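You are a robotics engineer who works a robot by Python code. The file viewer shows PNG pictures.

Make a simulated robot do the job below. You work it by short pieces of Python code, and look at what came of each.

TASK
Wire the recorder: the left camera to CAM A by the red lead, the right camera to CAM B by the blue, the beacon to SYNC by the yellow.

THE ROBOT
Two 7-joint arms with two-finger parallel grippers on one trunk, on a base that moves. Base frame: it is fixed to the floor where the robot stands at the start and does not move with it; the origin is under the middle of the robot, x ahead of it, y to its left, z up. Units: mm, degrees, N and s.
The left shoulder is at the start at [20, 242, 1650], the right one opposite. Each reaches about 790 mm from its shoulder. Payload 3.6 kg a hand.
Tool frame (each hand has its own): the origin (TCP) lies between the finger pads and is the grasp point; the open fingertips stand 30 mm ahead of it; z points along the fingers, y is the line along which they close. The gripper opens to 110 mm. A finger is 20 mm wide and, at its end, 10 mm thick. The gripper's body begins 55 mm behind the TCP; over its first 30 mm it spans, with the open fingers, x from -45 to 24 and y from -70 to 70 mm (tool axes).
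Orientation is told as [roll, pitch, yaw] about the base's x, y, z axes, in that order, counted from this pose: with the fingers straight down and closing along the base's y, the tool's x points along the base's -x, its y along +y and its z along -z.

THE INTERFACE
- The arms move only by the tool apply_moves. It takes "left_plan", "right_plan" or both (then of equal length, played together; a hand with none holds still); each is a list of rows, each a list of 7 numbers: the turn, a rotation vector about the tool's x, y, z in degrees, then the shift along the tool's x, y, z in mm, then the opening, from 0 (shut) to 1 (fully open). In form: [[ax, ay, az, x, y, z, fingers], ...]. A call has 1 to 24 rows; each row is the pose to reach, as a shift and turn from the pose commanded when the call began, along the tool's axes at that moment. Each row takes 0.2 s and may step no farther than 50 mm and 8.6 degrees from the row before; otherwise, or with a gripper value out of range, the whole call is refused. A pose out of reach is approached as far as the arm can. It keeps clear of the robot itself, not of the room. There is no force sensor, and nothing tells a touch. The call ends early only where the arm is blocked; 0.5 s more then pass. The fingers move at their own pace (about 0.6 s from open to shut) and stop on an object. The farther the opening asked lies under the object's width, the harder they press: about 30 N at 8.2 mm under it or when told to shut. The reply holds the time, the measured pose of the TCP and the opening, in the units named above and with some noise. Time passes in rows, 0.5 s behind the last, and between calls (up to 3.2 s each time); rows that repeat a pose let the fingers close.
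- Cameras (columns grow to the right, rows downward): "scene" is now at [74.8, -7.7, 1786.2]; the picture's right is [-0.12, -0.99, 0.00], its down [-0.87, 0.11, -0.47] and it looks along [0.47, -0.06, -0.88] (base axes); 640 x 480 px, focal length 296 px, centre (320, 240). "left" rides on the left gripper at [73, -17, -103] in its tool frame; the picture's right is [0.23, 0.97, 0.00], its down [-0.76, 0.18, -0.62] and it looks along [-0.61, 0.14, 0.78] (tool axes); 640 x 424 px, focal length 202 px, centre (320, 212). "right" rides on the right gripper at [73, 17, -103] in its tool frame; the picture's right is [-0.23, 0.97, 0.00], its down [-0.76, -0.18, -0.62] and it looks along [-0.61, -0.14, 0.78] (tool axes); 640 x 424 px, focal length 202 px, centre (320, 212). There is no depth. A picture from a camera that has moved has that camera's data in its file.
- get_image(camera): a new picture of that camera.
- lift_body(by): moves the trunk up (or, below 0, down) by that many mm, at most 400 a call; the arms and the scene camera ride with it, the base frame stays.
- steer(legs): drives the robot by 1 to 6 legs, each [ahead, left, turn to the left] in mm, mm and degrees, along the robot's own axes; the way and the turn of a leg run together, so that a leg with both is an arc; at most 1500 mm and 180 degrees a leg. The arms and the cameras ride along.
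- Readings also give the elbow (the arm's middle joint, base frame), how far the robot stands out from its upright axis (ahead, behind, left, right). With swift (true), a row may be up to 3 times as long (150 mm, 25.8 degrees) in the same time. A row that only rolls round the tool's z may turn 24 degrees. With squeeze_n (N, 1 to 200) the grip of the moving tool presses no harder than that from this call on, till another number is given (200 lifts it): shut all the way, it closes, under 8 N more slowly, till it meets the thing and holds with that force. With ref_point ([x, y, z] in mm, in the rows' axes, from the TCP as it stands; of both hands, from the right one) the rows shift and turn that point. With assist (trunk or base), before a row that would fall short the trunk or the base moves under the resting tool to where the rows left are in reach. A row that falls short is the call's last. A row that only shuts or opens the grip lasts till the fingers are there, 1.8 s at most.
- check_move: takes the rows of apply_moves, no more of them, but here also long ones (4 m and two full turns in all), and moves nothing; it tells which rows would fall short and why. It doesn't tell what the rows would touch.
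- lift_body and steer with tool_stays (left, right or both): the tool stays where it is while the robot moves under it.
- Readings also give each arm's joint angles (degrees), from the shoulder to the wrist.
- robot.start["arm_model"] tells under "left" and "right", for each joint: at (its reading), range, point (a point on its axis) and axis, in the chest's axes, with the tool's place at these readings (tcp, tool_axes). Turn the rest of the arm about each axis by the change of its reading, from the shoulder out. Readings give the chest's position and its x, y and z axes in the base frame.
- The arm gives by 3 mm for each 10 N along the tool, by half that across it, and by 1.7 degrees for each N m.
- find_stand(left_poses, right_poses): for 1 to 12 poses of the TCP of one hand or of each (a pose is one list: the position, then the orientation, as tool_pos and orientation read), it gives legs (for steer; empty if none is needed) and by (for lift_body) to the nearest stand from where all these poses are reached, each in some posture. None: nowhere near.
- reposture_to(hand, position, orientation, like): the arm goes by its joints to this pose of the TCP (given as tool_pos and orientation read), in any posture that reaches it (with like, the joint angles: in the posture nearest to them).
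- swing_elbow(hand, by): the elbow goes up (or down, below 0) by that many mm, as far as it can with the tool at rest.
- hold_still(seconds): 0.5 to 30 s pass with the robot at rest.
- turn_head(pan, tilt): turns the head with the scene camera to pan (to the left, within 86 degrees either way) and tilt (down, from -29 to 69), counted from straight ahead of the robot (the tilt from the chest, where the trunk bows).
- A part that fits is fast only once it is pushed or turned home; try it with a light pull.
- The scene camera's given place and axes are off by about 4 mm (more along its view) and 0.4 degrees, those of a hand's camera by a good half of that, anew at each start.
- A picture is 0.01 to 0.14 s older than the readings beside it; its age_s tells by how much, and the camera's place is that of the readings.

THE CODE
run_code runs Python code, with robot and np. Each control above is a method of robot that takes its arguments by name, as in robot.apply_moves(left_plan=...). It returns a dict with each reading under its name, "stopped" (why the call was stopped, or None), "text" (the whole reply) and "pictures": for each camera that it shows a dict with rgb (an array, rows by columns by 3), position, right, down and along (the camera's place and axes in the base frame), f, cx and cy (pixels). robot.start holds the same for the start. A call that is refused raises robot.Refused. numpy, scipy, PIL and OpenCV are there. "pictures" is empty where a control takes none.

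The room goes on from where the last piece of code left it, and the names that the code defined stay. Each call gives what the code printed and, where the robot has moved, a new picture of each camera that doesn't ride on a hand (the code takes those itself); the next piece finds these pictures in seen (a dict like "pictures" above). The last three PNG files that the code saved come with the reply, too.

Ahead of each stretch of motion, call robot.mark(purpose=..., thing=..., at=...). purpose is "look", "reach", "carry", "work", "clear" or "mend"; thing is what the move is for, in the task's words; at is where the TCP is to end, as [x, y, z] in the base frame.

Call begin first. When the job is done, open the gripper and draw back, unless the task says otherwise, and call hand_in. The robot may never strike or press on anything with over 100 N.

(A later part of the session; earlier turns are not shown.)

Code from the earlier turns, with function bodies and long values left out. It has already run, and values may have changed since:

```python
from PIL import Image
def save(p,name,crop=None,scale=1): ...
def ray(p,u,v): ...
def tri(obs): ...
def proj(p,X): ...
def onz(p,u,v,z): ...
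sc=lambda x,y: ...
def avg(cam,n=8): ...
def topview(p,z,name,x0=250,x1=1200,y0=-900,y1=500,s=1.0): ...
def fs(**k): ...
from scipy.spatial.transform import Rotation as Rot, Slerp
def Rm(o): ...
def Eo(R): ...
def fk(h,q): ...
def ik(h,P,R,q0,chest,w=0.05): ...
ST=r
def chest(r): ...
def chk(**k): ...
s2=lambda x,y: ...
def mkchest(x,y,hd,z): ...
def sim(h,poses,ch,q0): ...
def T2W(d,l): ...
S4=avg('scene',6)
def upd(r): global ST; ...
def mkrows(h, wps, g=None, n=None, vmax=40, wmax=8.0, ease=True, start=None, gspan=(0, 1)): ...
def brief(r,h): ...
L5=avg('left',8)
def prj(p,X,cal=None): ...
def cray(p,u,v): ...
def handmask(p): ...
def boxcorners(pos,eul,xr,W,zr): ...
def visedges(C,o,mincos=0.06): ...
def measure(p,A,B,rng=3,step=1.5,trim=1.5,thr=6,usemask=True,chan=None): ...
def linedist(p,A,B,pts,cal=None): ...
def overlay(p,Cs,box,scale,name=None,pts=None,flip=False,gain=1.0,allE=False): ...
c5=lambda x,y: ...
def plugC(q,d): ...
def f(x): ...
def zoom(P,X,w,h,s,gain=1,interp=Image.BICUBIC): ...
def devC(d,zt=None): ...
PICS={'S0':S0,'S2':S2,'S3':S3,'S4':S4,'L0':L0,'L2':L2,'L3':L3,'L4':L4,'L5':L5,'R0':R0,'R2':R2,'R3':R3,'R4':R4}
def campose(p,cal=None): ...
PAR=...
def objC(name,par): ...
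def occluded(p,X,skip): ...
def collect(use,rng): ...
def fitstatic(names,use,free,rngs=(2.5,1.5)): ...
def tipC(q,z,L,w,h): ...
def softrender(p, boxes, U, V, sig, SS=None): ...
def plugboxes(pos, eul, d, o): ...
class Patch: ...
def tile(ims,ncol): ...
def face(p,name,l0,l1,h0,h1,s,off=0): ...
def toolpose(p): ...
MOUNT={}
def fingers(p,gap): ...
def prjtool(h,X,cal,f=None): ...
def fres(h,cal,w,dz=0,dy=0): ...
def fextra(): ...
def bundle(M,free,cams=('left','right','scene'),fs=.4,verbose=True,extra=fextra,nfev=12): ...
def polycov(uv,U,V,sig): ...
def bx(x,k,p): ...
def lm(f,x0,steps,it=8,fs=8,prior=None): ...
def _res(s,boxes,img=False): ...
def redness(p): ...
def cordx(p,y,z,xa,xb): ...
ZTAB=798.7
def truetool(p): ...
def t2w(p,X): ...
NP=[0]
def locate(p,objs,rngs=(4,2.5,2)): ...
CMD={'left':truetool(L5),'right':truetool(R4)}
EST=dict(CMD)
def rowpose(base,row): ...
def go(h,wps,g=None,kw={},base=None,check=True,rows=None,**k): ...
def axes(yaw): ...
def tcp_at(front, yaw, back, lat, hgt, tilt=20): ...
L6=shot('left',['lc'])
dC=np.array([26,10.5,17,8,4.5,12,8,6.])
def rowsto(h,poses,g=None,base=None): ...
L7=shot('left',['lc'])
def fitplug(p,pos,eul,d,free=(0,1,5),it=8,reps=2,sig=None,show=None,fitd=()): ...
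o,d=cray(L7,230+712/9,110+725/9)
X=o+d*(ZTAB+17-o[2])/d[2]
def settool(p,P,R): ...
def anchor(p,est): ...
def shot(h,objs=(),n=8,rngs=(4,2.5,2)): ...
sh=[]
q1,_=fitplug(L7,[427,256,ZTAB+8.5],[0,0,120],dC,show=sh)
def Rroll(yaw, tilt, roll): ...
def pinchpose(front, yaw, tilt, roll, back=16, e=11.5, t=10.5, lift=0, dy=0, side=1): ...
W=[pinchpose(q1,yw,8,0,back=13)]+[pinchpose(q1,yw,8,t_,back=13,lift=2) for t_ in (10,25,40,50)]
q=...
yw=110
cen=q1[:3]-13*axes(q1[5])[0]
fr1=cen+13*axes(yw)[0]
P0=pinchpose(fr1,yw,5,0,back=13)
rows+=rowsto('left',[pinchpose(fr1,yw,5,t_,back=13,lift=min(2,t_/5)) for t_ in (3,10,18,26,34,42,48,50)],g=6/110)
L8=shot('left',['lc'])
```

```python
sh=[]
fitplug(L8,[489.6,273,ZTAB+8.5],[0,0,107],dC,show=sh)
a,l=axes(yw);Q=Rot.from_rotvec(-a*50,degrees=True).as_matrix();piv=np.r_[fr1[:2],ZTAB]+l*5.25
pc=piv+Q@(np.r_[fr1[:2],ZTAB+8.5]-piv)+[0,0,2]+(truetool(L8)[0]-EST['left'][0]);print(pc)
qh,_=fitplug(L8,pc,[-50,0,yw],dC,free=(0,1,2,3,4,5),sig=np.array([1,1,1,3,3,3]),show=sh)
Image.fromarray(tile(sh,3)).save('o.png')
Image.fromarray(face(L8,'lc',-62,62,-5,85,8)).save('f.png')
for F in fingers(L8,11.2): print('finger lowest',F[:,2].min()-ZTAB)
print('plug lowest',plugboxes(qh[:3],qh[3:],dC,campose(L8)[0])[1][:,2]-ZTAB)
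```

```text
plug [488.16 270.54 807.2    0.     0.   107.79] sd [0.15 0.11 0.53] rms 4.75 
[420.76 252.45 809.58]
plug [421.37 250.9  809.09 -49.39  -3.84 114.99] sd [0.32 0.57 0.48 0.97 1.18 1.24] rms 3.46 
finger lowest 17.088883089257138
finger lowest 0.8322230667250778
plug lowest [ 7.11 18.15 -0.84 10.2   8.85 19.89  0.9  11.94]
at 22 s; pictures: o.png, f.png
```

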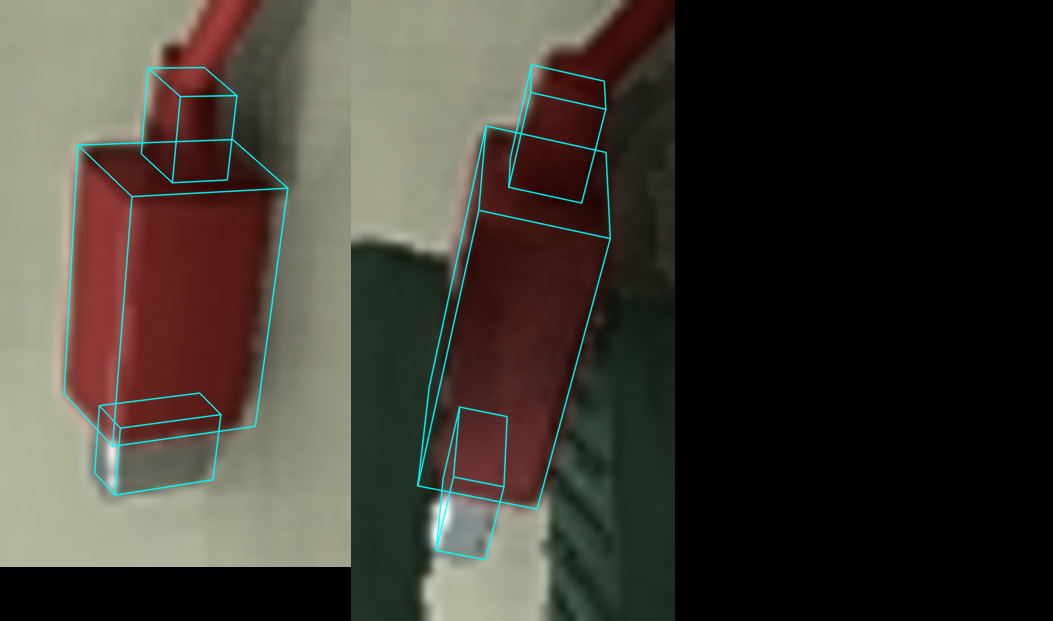

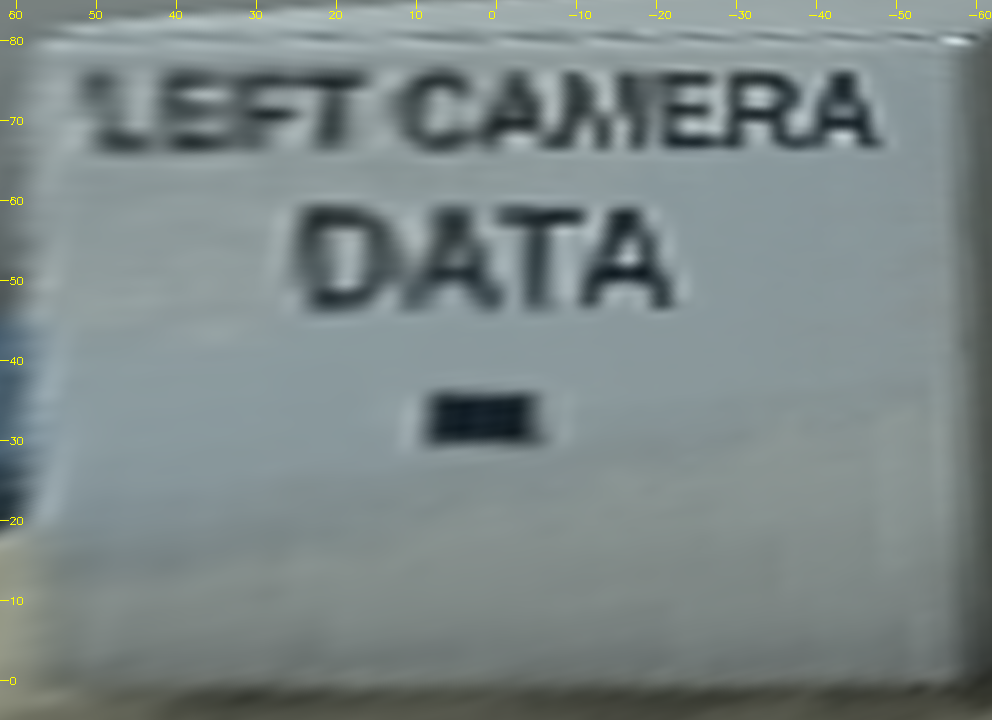

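```python
EST['left']=truetool(L8)
def tippose(piv,yaw,tilt,roll,Pl,gap,back,side=1):
    # pose with the lower finger's inner tip edge at Pl=(outward, up) from the plug's pivot edge
    a,l=axes(yaw);R=Rroll(yaw,tilt,side*roll)
    X=np.r_[piv[:2],ZTAB]-a*back+l*side*Pl[0]+[0,0,Pl[1]]
    return X-R@np.array([0,side*gap/2,30]),Eo(R)
Pt,Rt=EST['left'];X=Pt+Rt@np.array([0,5.6,30])-piv;print('now',X@a,X@l,X[2])
bk=-(X@a)
K=[(50,(X@l+.5,X[2]+.5)),(50,(X@l+1,X[2]+.5)),(46,(13.5,9)),(40,(18,8.7)),(33,(22,8)),(27,(25,7.3))]
poses=[tippose(piv,yw,5,t_,p_,18,bk) for t_,p_ in K]
robot.mark(purpose='work',thing='red lead: lay the plug flat',at=[float(v) for v in poses[-1][0]])
r=go('left',None,rows=rowsto('left',poses,g=18/110))
L9=shot('left',['lc'])
save(L9,'l.png',None,2)
overlay(L9,[],(230,90,390,215),8,'o.png',gain=1.3);
```

```text
now -13.104531228263493 10.710662303891985 9.074159838849937
t 23.4 left [398.4, 230.2, 839.1] [-27.2, -4.4, 112.4] gap 18.6 q [-14.3, 21.4, 1.7, 123.1, 38.2, -90.9, 128.6] elb [40.7, 124.0, 973.9] chest [211.6, -192.1, 1259.5] stopped None
Lp4 tool [401.87 228.03 838.18] [-27.39  -4.49 112.66] | est [401.33 228.81 836.71] [-27.09  -4.45 112.27] | given [400.76 230.15 838.74] [-27.35  -4.43 112.52] | pts 209
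at 23 s; pictures: scene, l.png, o.png
```

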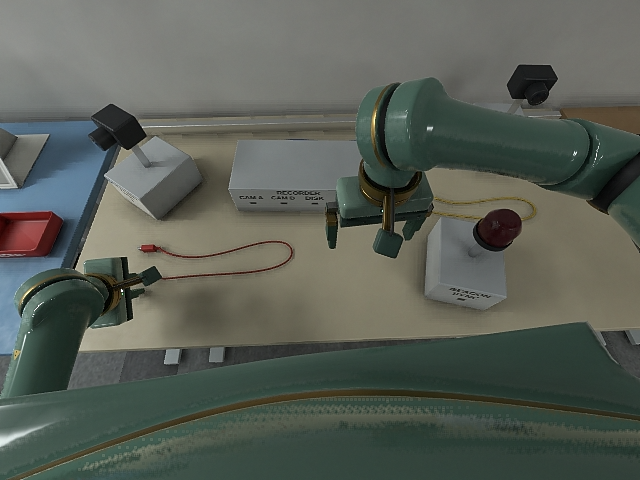

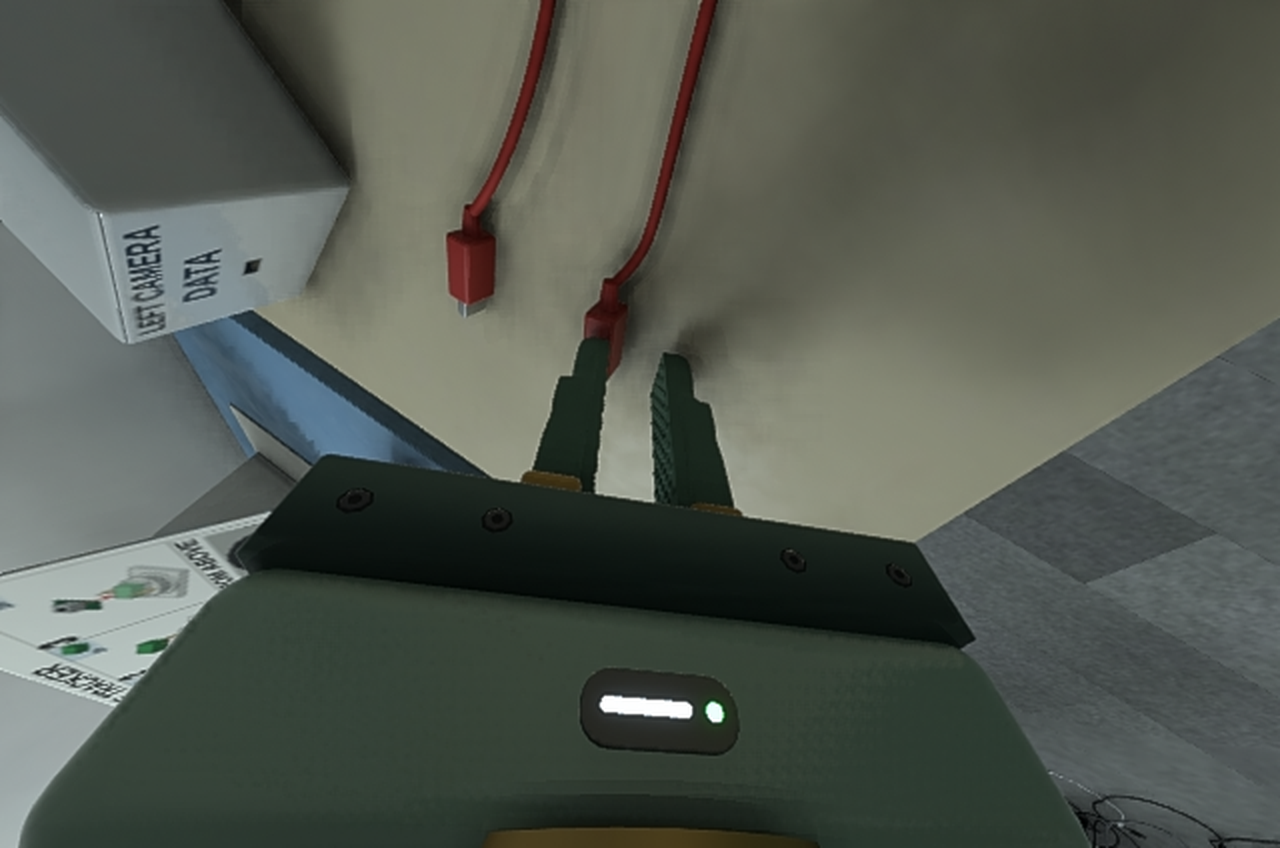

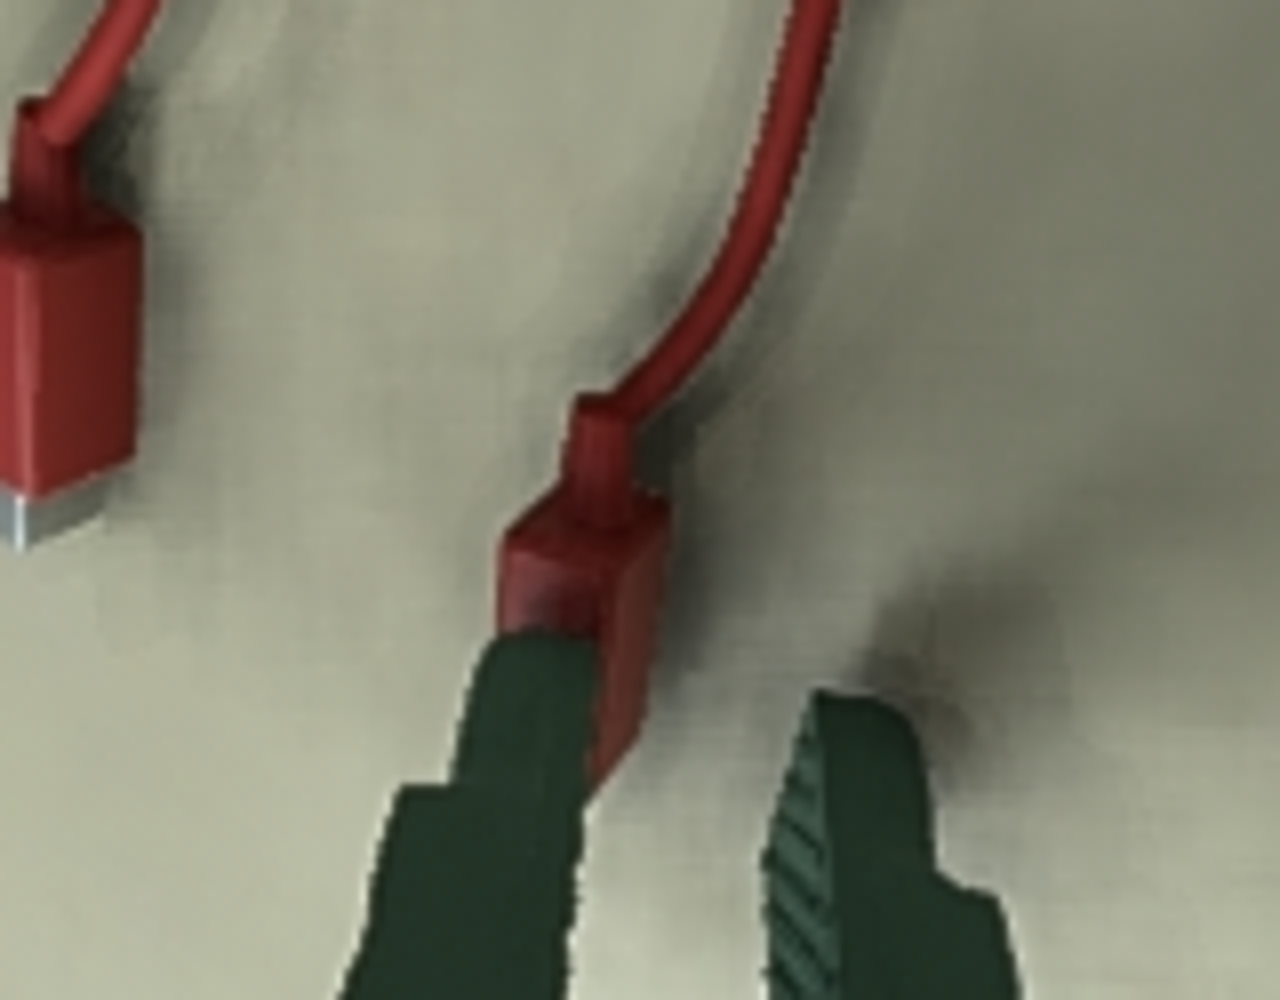

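```python
VP=(L5,L6,L7,L8,L9)
x0=np.r_[489.3,272.5,106.7,807.5,26,10.5,16,8,4.5,12,9,6.3,np.zeros(10)]
def bx(x,i):
    p=VP[i];o,R=campose(p);return [C+R[:,:2]@x[12+2*i:14+2*i] for C in plugboxes(np.r_[x[:2],x[3]],[0,0,x[2]],x[4:12],o)]
for rep in range(2):
    PT=[Patch(P,bx(x0,i),SS=2) for i,P in enumerate(VP)]
    x0,rr,sd=lm(lambda x:np.concatenate([pt.res(bx(x,i)) for i,pt in enumerate(PT)]),x0,[.05,.05,.2]+[.05]*19,it=8,fs=5,prior=lambda x:x[12:]/.4)
    print(x0,rr.std())
print(sd)
Image.fromarray(tile([overlay(pt.p,bx(x0,i),pt.box,9,gain=1.3) for i,pt in enumerate(PT)],5)).save('o.png')
sh=[];q2,_=fitplug(L9,[426,254,807.5],[0,0,110],x0[4:12],show=sh,sig=np.array([3,3,5]));Image.fromarray(sh[0]).save('f.png')
# hypothetical hand-over in front of the chest
EST['left']=truetool(L9)
H=np.array([560,-60,960.]);ya=20;a_,l_=axes(ya)
Rl=Rroll(ya,20,45);Rr=Rroll(ya,0,-45)
for sep in (30,8):
    Pl=H-a_*sep-Rl@np.array([-9.5,0,30]);Pr=H+a_*1-Rr@np.array([9.5,0,24])
    lp=mkrows('left',[(EST['left'][0]+[0,0,100],Eo(EST['left'][1])),(Pl,Eo(Rl))],g=.22,start=EST['left'],n=22);rp=mkrows('right',[(Pr,Eo(Rr))],g=.04,start=EST['right'],n=22)
    chk(left_plan=lp,right_plan=rp)
```

```text
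[490.54 273.24 106.3  807.24  25.8   11.02  14.67   8.73   4.56  10.73
  10.94   4.54   1.06   0.58  -0.06   0.59   0.27   0.82   0.94  -0.19
   1.38  -0.54] 3.6361251665406407
[490.39 273.12 106.31 807.36  25.78  11.02  14.58   8.65   4.49  10.68
  11.45   4.48   0.88   0.54  -0.18   0.52   0.16   0.76   0.93  -0.2
   1.34  -0.56] 3.644587938211105
[0.12 0.31 0.14 0.22 0.11 0.08 0.12 0.28 0.2  0.41 0.13 0.11 0.19 0.18
 0.13 0.17 0.12 0.17 0.15 0.21 0.13 0.2 ]
plug [424.45 250.33 807.5    0.     0.   112.72] sd [0.17 0.18 0.42] rms 3.72 
left hand would fall short: row 9, 10, 11, 12, 13, 14, 15 (row 9: joint 4 at its end (1 is at the shoulder); short by 10.0 mm and 3.0 degrees; another posture of the arm reaches the last pose; with assist the robot looks for a place from which the rows are in reach)
every row is in reach
at 23 s; pictures: scene, o.png, f.png
```

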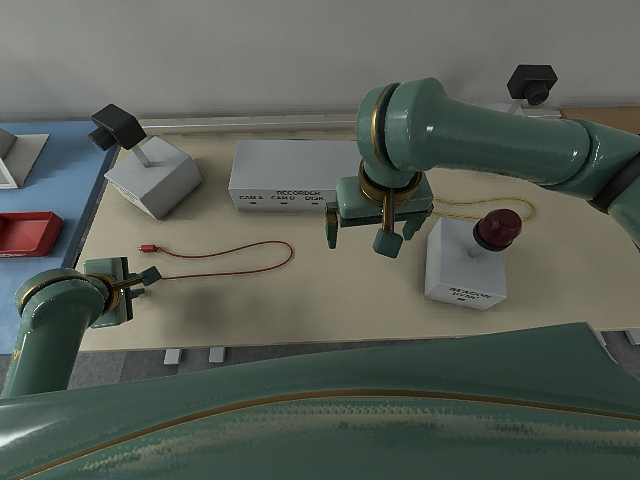

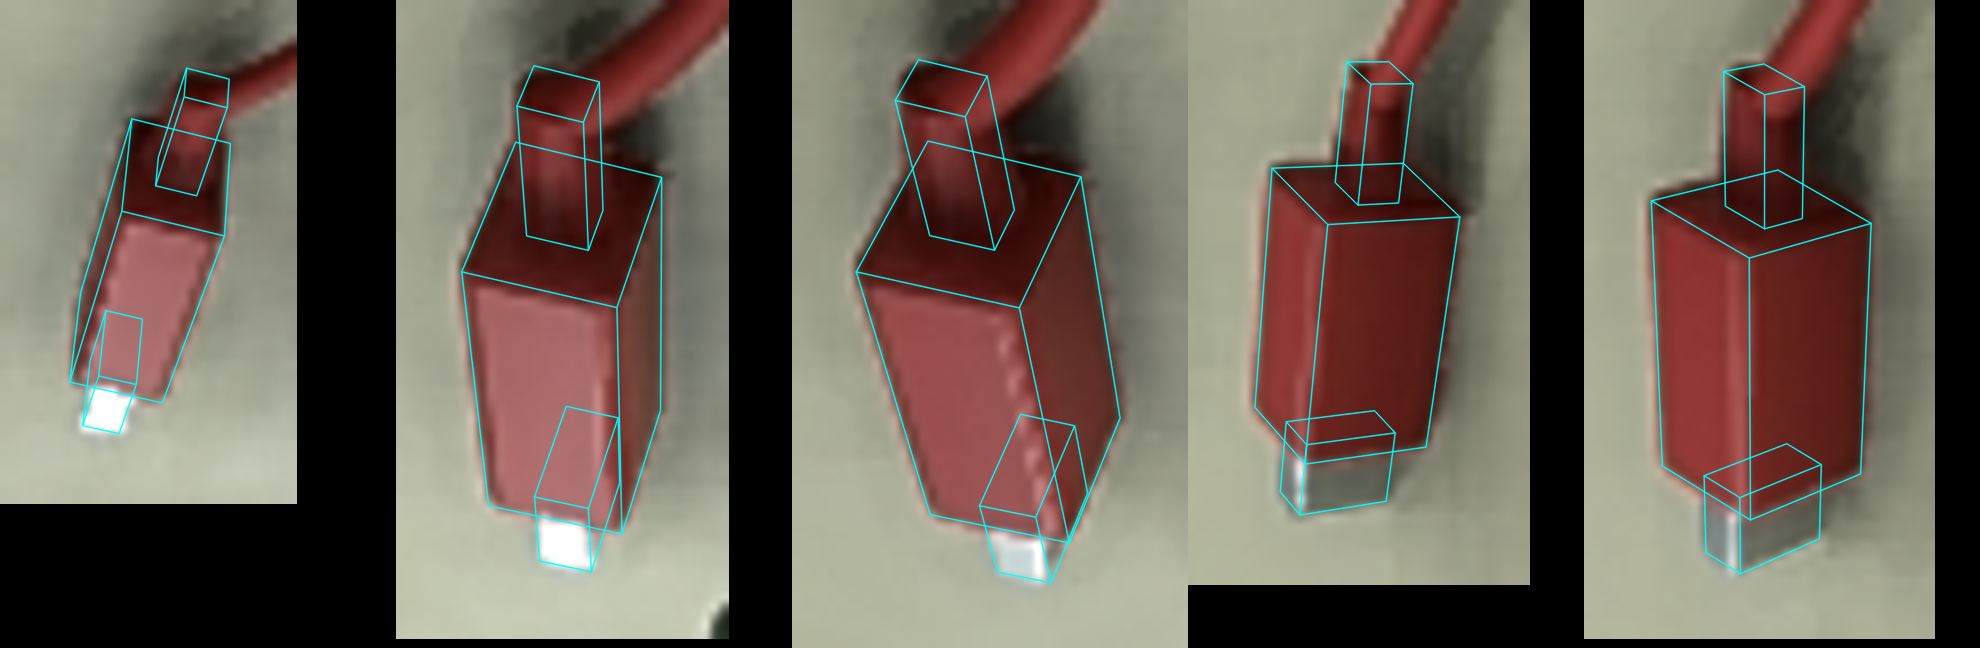

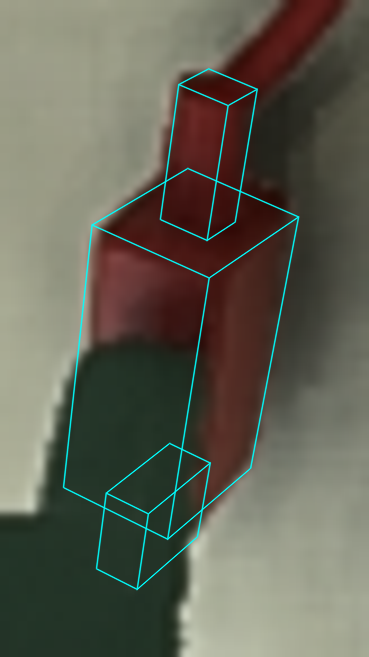

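```python
dC=np.array([25.8,11.0,14.7,8.6,4.5,11,11,4.6]);ZTAB=799.6;ZP=807.3
def edgepose(front,yaw,side,y,z,gap,back,tilt=20,t=11.3):
    # pressing finger's lowest inner corner at y (outward from the plug's leading face), z above table; side=+1 tips to the plug's left
    a,l=axes(yaw);R=Rm([0,-tilt,yaw])
    X=np.r_[front[:2],ZTAB]-a*back+l*side*(t/2+y)+[0,0,z]
    return X-R@np.array([9.5,side*(gap/2+.3),30]),[0,-tilt,yaw]
yw=112;G=24
Pq=edgepose(q2,yw,-1,-2,18,G,19);print(Pq)
P0,R0_=EST['left']
rows=mkrows('left',[(P0+[0,0,6],Eo(R0_)+[4,-2,0]),(Pq[0]+[0,0,2],np.array(Pq[1])+[-6,3,0]),Pq],g=G/110,start=EST['left'],gspan=(0,.3))
for r_ in rows: r_[6]=G/110
print(len(rows))
for r_ in rows:
    P,R=rowpose(EST['left'],r_);print([round((P+R@np.array([9.5,s*12.3,30]))[2]-ZTAB,1) for s in(-1,1)],end=' ')
robot.mark(purpose='mend',thing='red lead: roll the plug flat between the fingers',at=[float(v) for v in Pq[0]])
r=go('left',None,rows=rows)
L10=shot('left',['lc'])
sh=[]
fitplug(L10,[490,273,ZP],[0,0,106.5],dC,show=sh)
q3,_=fitplug(L10,[q2[0],q2[1],ZP],[0,0,112],dC,show=sh)
b=(230,110,380,215)
overlay(L10,plugboxes(q3[:3],q3[3:],dC,campose(L10)[0])+fingers(L10,G),b,8,'o.png',gain=1.3);
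```

```text
(array([424.04, 228.24, 849.04]), [0, -20, 112])
6
[np.float64(20.0), np.float64(9.7)] [np.float64(21.8), np.float64(13.6)] [np.float64(22.3), np.float64(16.6)] [np.float64(21.8), np.float64(18.6)] [np.float64(19.7), np.float64(18.7)] [np.float64(18.0), np.float64(18.0)] t 25.1 left [421.3, 231.0, 849.5] [0.3, -19.9, 111.3] gap 24.5 q [8.5, 5.4, -1.0, 108.4, 43.0, -146.1, 144.6] elb [181.2, 86.5, 949.2] chest [212.1, -191.9, 1259.3] stopped None
Lp5 tool [424.7  227.94 848.19] [  0.34 -19.98 111.45] | est [424.04 228.24 849.04] [  0. -20. 112.] | given [422.96 231.51 847.97] [  0.34 -19.94 111.34] | pts 118
plug [489.34 271.18 807.3    0.     0.   106.47] sd [0.07 0.08 0.21] rms 4.01 
plug [425.17 250.44 807.3    0.     0.   111.62] sd [0.08 0.12 0.09] rms 4.47
at 25 s; pictures: scene, o.png
```

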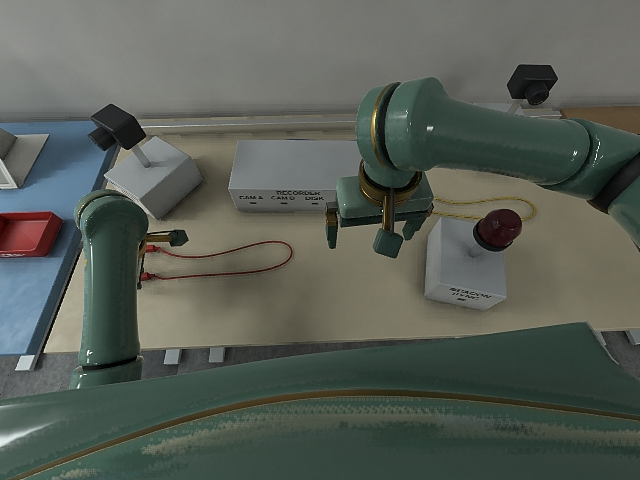

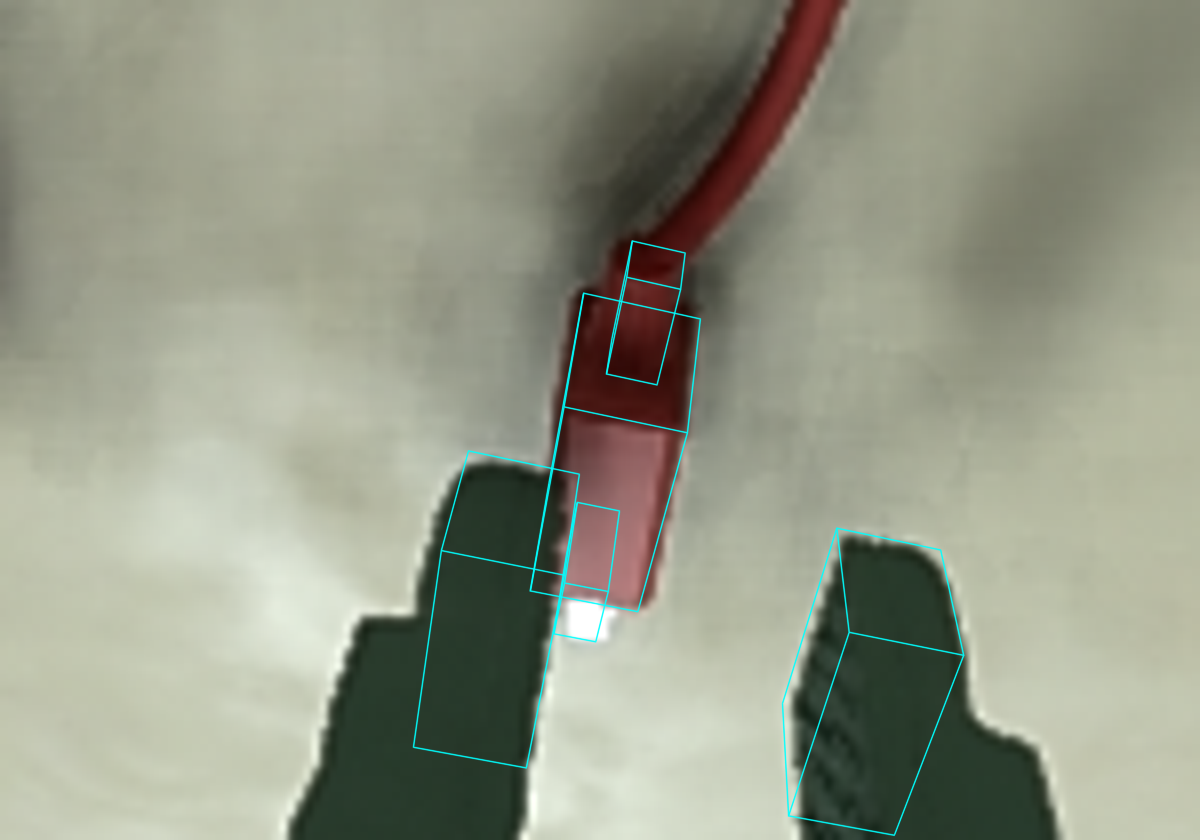

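```python
EST['left']=truetool(L10)
ARC=[(-2.3,13.7),(0,13.7),(3,13.4),(6,12.3),(9,10.3),(11.3,7.8),(12.9,5),(13.6,2.5)]
poses=[edgepose(q3,112,-1,y,z,24.5,19) for y,z in ARC]
robot.mark(purpose='work',thing='red lead: roll the plug flat between the fingers',at=[float(v) for v in poses[-1][0]])
r=go('left',None,rows=rowsto('left',poses))
L11=shot('left',['lc'])
save(L11,'l.png',None,2)
overlay(L11,[],b,8,'o.png',gain=1.3);
```

```text
t 27.1 left [436.1, 237.6, 832.2] [-0.1, -20.0, 112.0] gap 24.2 q [10.6, 7.6, -3.4, 102.8, 41.0, -139.7, 144.0] elb [184.8, 98.6, 953.0] chest [212.1, -191.7, 1259.2] stopped None
Lp6 tool [438.51 234.02 833.1 ] [  0.1  -19.98 111.92] | est [439.   234.1  833.54] [ -0. -20. 112.] | given [437.4  236.98 832.09] [  0.04 -19.95 111.82] | pts 126
at 27 s; pictures: scene, l.png, o.png
```

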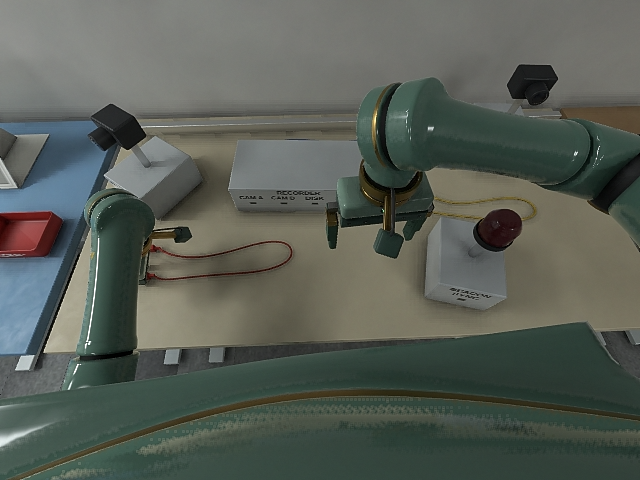

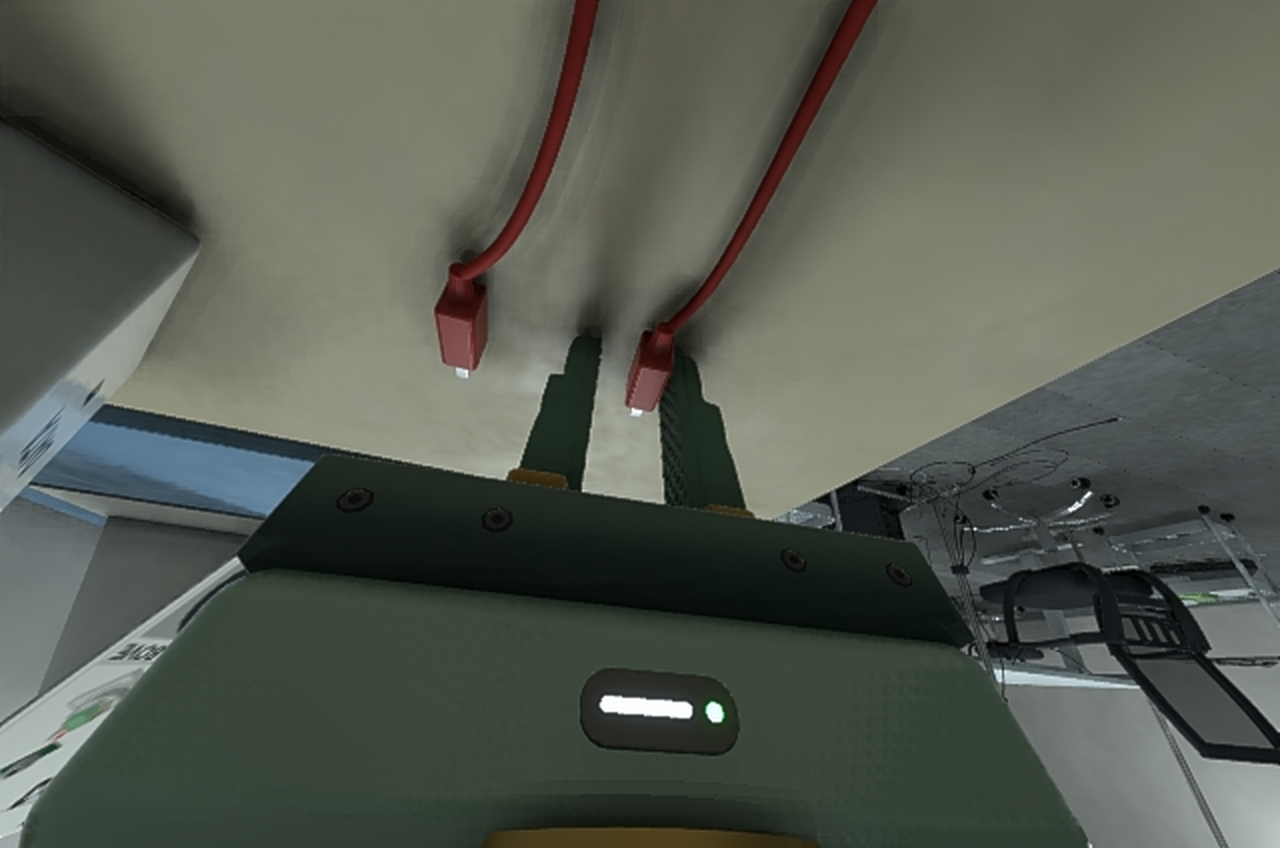

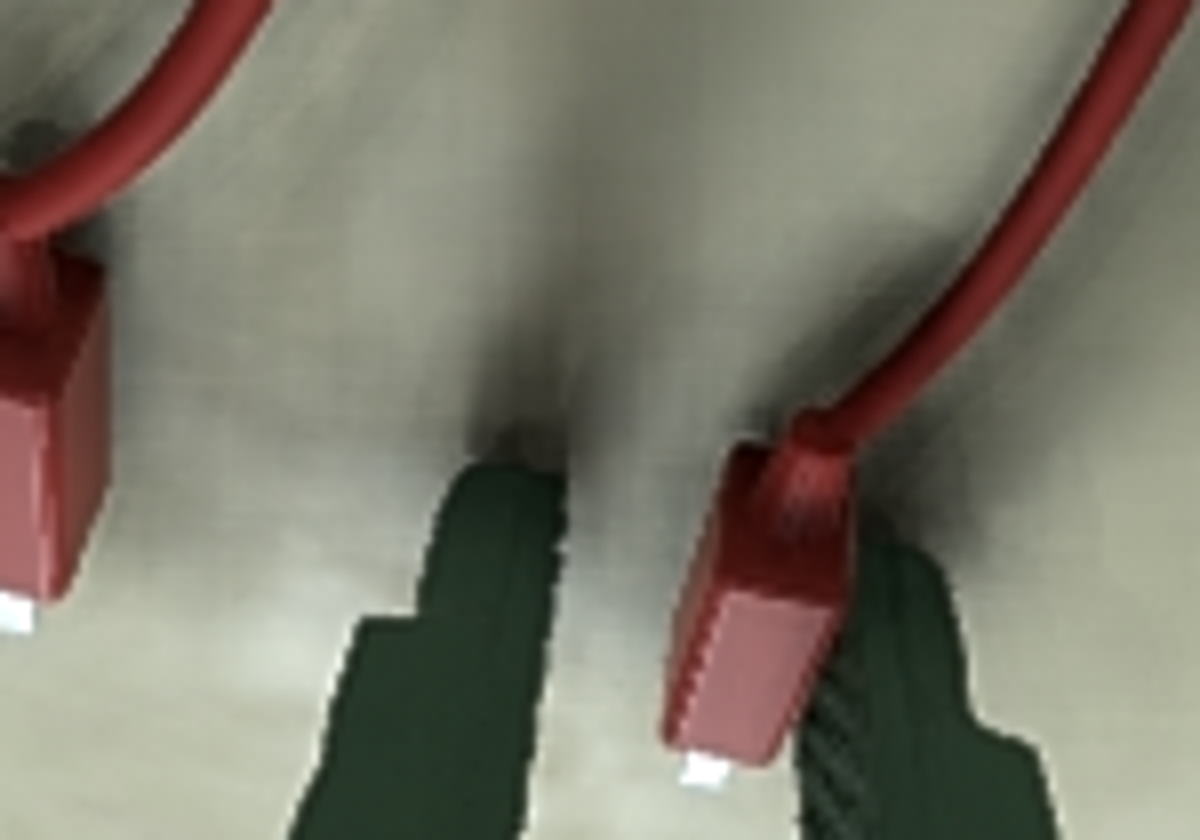

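```python
sh=[]
fitplug(L11,[490,272,ZP],[0,0,106.5],dC,show=sh)
q4,_=fitplug(L11,[q3[0],q3[1],ZP],[0,0,112],dC,show=sh)
fitplug(L11,[q3[0],q3[1],ZP],[0,0,112],dC,free=(0,1,2,3,4,5),show=sh)
fitplug(L10,[q3[0],q3[1],ZP],[0,0,114],dC,free=(0,1,2,3,4,5),show=sh)
for P in (L6,L7,L10,L11): fitplug(P,[490,272,ZP],[0,0,106.5],dC,free=(0,1,2,3,4,5),show=sh)
Image.fromarray(tile(sh,4)).save('o.png')
SN=seen['scene'];SN['rgbf']=SN['rgb'].astype(float)
Image.fromarray(np.vstack([np.array(Image.fromarray(P['rgb']).crop((120,230,310,295)).resize((1330,455),Image.BICUBIC)) for P in (S4,SN)])).save('f.png')
```

```text
plug [488.72 272.12 807.3    0.     0.   106.85] sd [0.07 0.09 0.22] rms 3.71 
plug [424.53 251.89 807.3    0.     0.   111.63] sd [0.1 0.1 0.3] rms 3.80 
plug [427.17 247.3  810.65   2.08   2.69 112.26] sd [0.4  0.68 0.53 0.72 0.44 0.29] rms 3.89 
plug [426.12 247.28 809.73  -3.66   2.86 113.6 ] sd [0.38 0.81 0.69 0.66 0.57 0.27] rms 3.67 
plug [490.44 272.97 807.98  -0.41   1.08 106.29] sd [0.09 0.9  0.69 0.59 0.51 0.26] rms 3.66 
plug [489.99 272.01 808.85  -1.06   0.92 105.71] sd [0.1  0.8  0.56 0.64 0.51 0.33] rms 3.76 
plug [489.3  269.52 808.51  -1.23   0.87 105.85] sd [0.09 0.8  0.59 0.59 0.5  0.3 ] rms 4.09 
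plug [489.   267.43 810.32  -0.89   1.82 105.61] sd [0.09 0.78 0.5  0.61 0.43 0.25] rms 3.79
at 27 s; pictures: o.png, f.png
```

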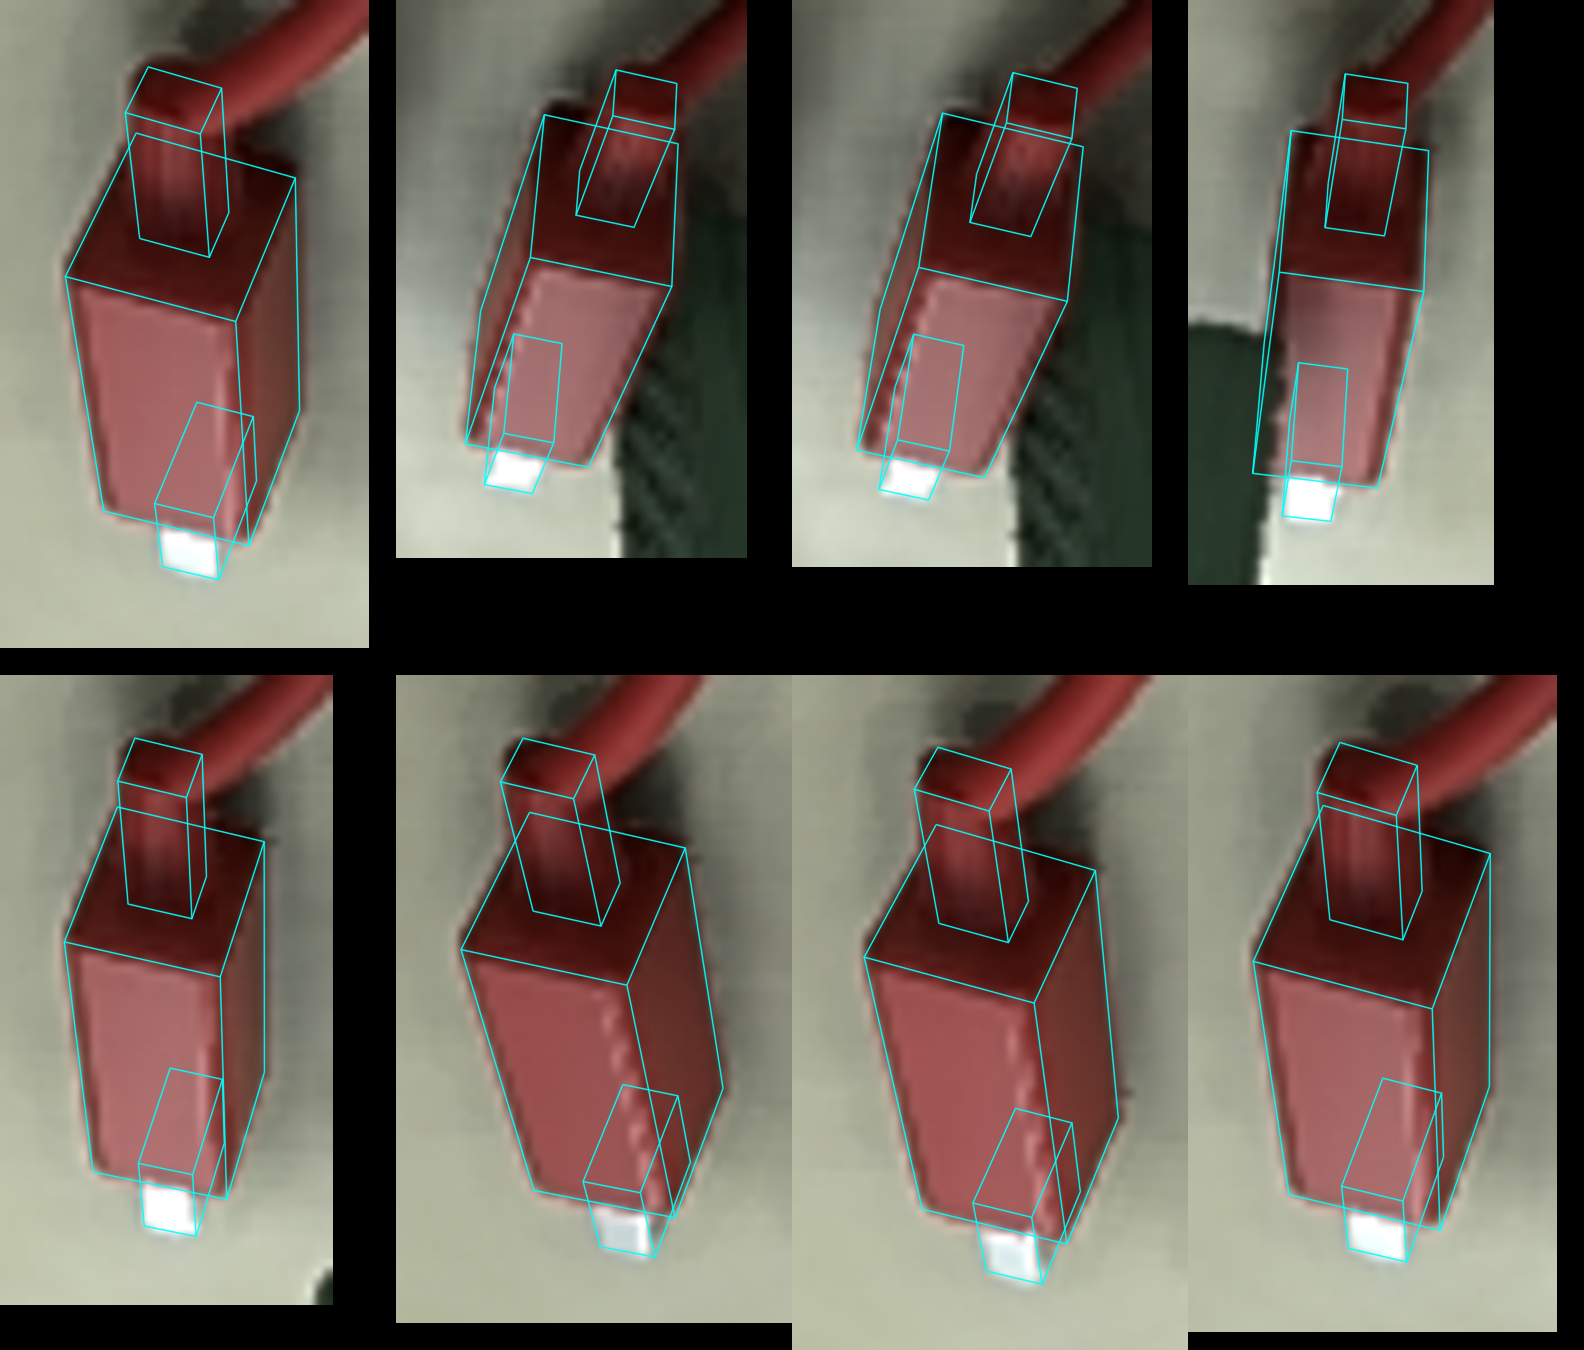

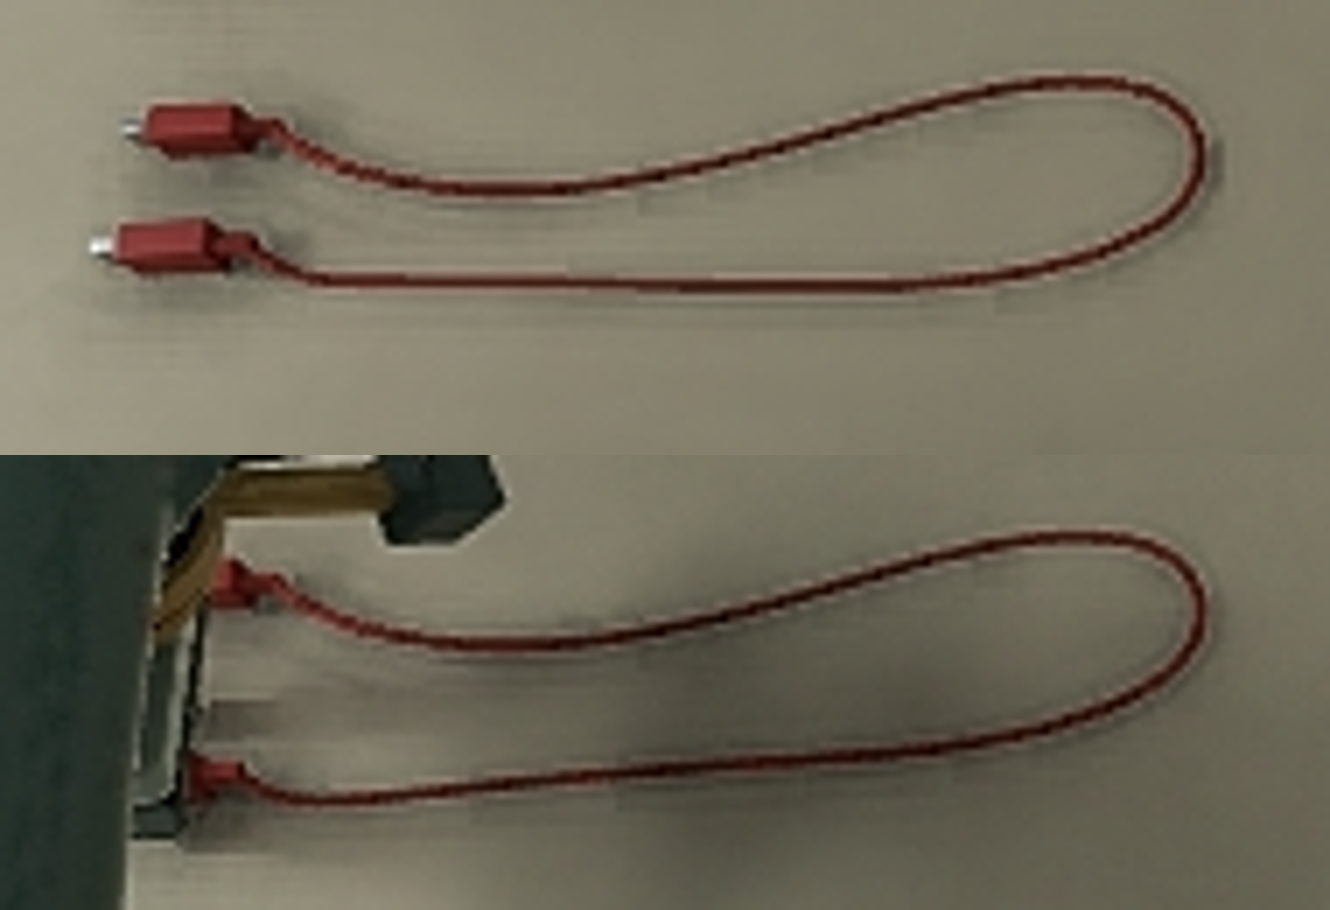

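```python
EST['left']=truetool(L11)
PATH=[(12.5,9),(10,17),(3,20),(-2.8,19),(-3,15),(-3,12.6),(-.5,12.5),(2.5,12.3),(4.5,11.8)]
poses=[edgepose(q4,112.3,-1,y,z,24.2,18) for y,z in PATH]
robot.mark(purpose='mend',thing='red lead: roll the plug flat between the fingers',at=[float(v) for v in poses[-1][0]])
r=go('left',None,rows=rowsto('left',poses))
L12=shot('left',['lc'])
fitplug(L12,[489,272,ZP],[0,0,106.5],dC)
overlay(L12,[],b,8,'o.png',gain=1.3);
```

```text
t 29.3 left [428.0, 237.2, 847.9] [-0.9, -20.1, 112.6] gap 25.4 q [9.3, 4.2, 0.3, 107.0, 38.8, -142.5, 141.5] elb [187.8, 81.6, 949.5] chest [212.0, -192.2, 1259.2] stopped None
Lp7 tool [431.34 234.62 846.5 ] [ -0.73 -20.16 112.83] | est [429.79 233.15 842.84] [ -0.  -20.  112.3] | given [428.34 235.98 846.93] [ -0.9  -20.1  112.78] | pts 127
plug [489.78 271.72 807.3    0.     0.   106.34] sd [0.07 0.08 0.21] rms 3.83
at 29 s; pictures: scene, o.png
```

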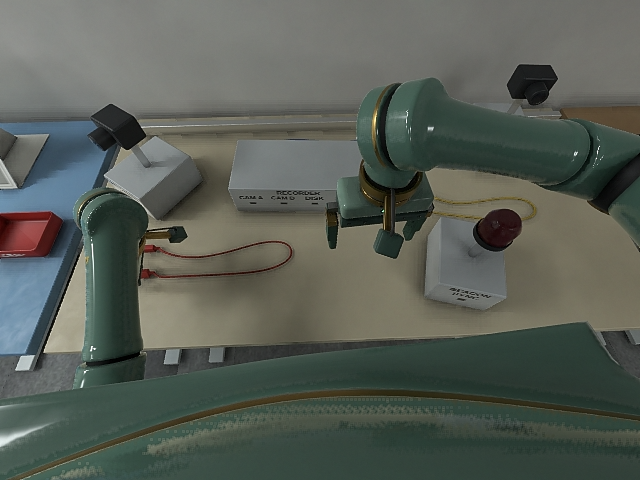

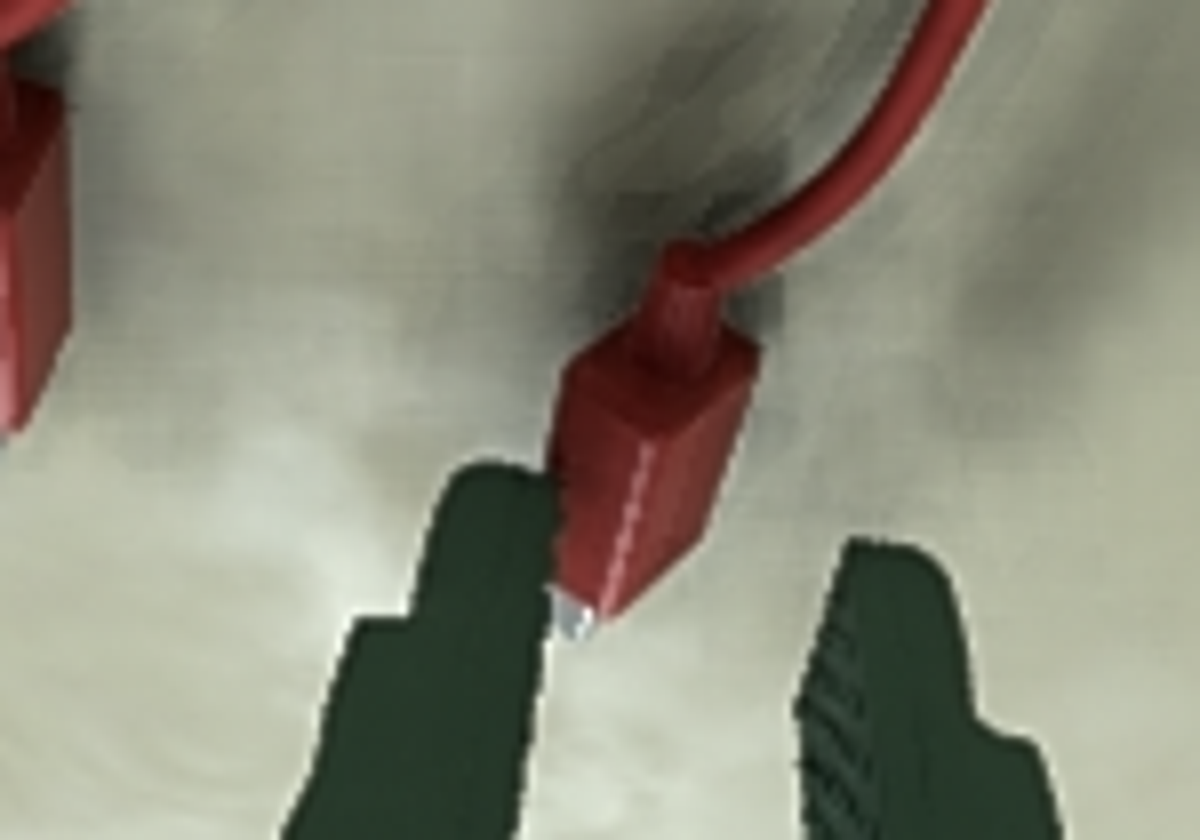

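```python
dC=np.array([25.8,11.1,15.4,8.6,4.5,11.5,11,4.8])
def tilted(front,yaw,side,phi,t=11.3,h=15.8):
    a,l=axes(yaw);piv=np.r_[front[:2],ZTAB]+l*side*t/2
    return piv+Rot.from_rotvec(-a*side*phi,degrees=True).apply(np.r_[front[:2],ZTAB+h/2]-piv)
sh=[]
for ph in (30,42):
    qq,_=fitplug(L12,tilted(q4,112.3,-1,ph),[ph,0,112.3],dC,free=(0,1,2,3,4,5),sig=np.array([1.5,1.5,.4,10,1,4]),show=sh)
Image.fromarray(tile(sh,4)).save('o.png')
def section(qq,Pt,Rt,gap,side):
    a,l=axes(qq[5]);C=boxcorners(qq[:3],qq[3:],(-18,-18),11.3,(-7.9,7.9))[:4];A_=C[np.argmin(C[:,2])]
    f=lambda X:np.array([-((X-qq[:3])@a),side*((X-A_)@l),X[2]-ZTAB])
    print('corners',[f(c)[1:] for c in C]);print('presser',f(Pt+Rt@np.array([9.5,side*(gap/2),30])),'other',f(Pt+Rt@np.array([9.5,-side*(gap/2),30])))
    return A_
A_=section(qq,*truetool(L12),25.4,-1);print(A_, np.r_[q4[:2],ZTAB]-axes(112.3)[1]*5.65-axes(112.3)[0]*18)
```

```text
plug [431.73 253.31 808.89  28.26  -0.25 110.82] sd [0.21 0.37 0.3  0.77 0.6  0.35] rms 3.95 
plug [431.71 253.4  808.89  28.4   -0.41 110.79] sd [0.21 0.37 0.3  0.77 0.6  0.35] rms 3.95 
corners [array([-0.  , -0.48]), array([ 7.51, 13.42]), array([-9.94,  4.9 ]), array([-2.43, 18.8 ])]
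presser [15.6   4.8  15.61] other [ 16.39 -20.58  15.31]
[439.21 237.07 799.12] [436.59 237.38 799.6 ]
at 29 s; pictures: o.png
```

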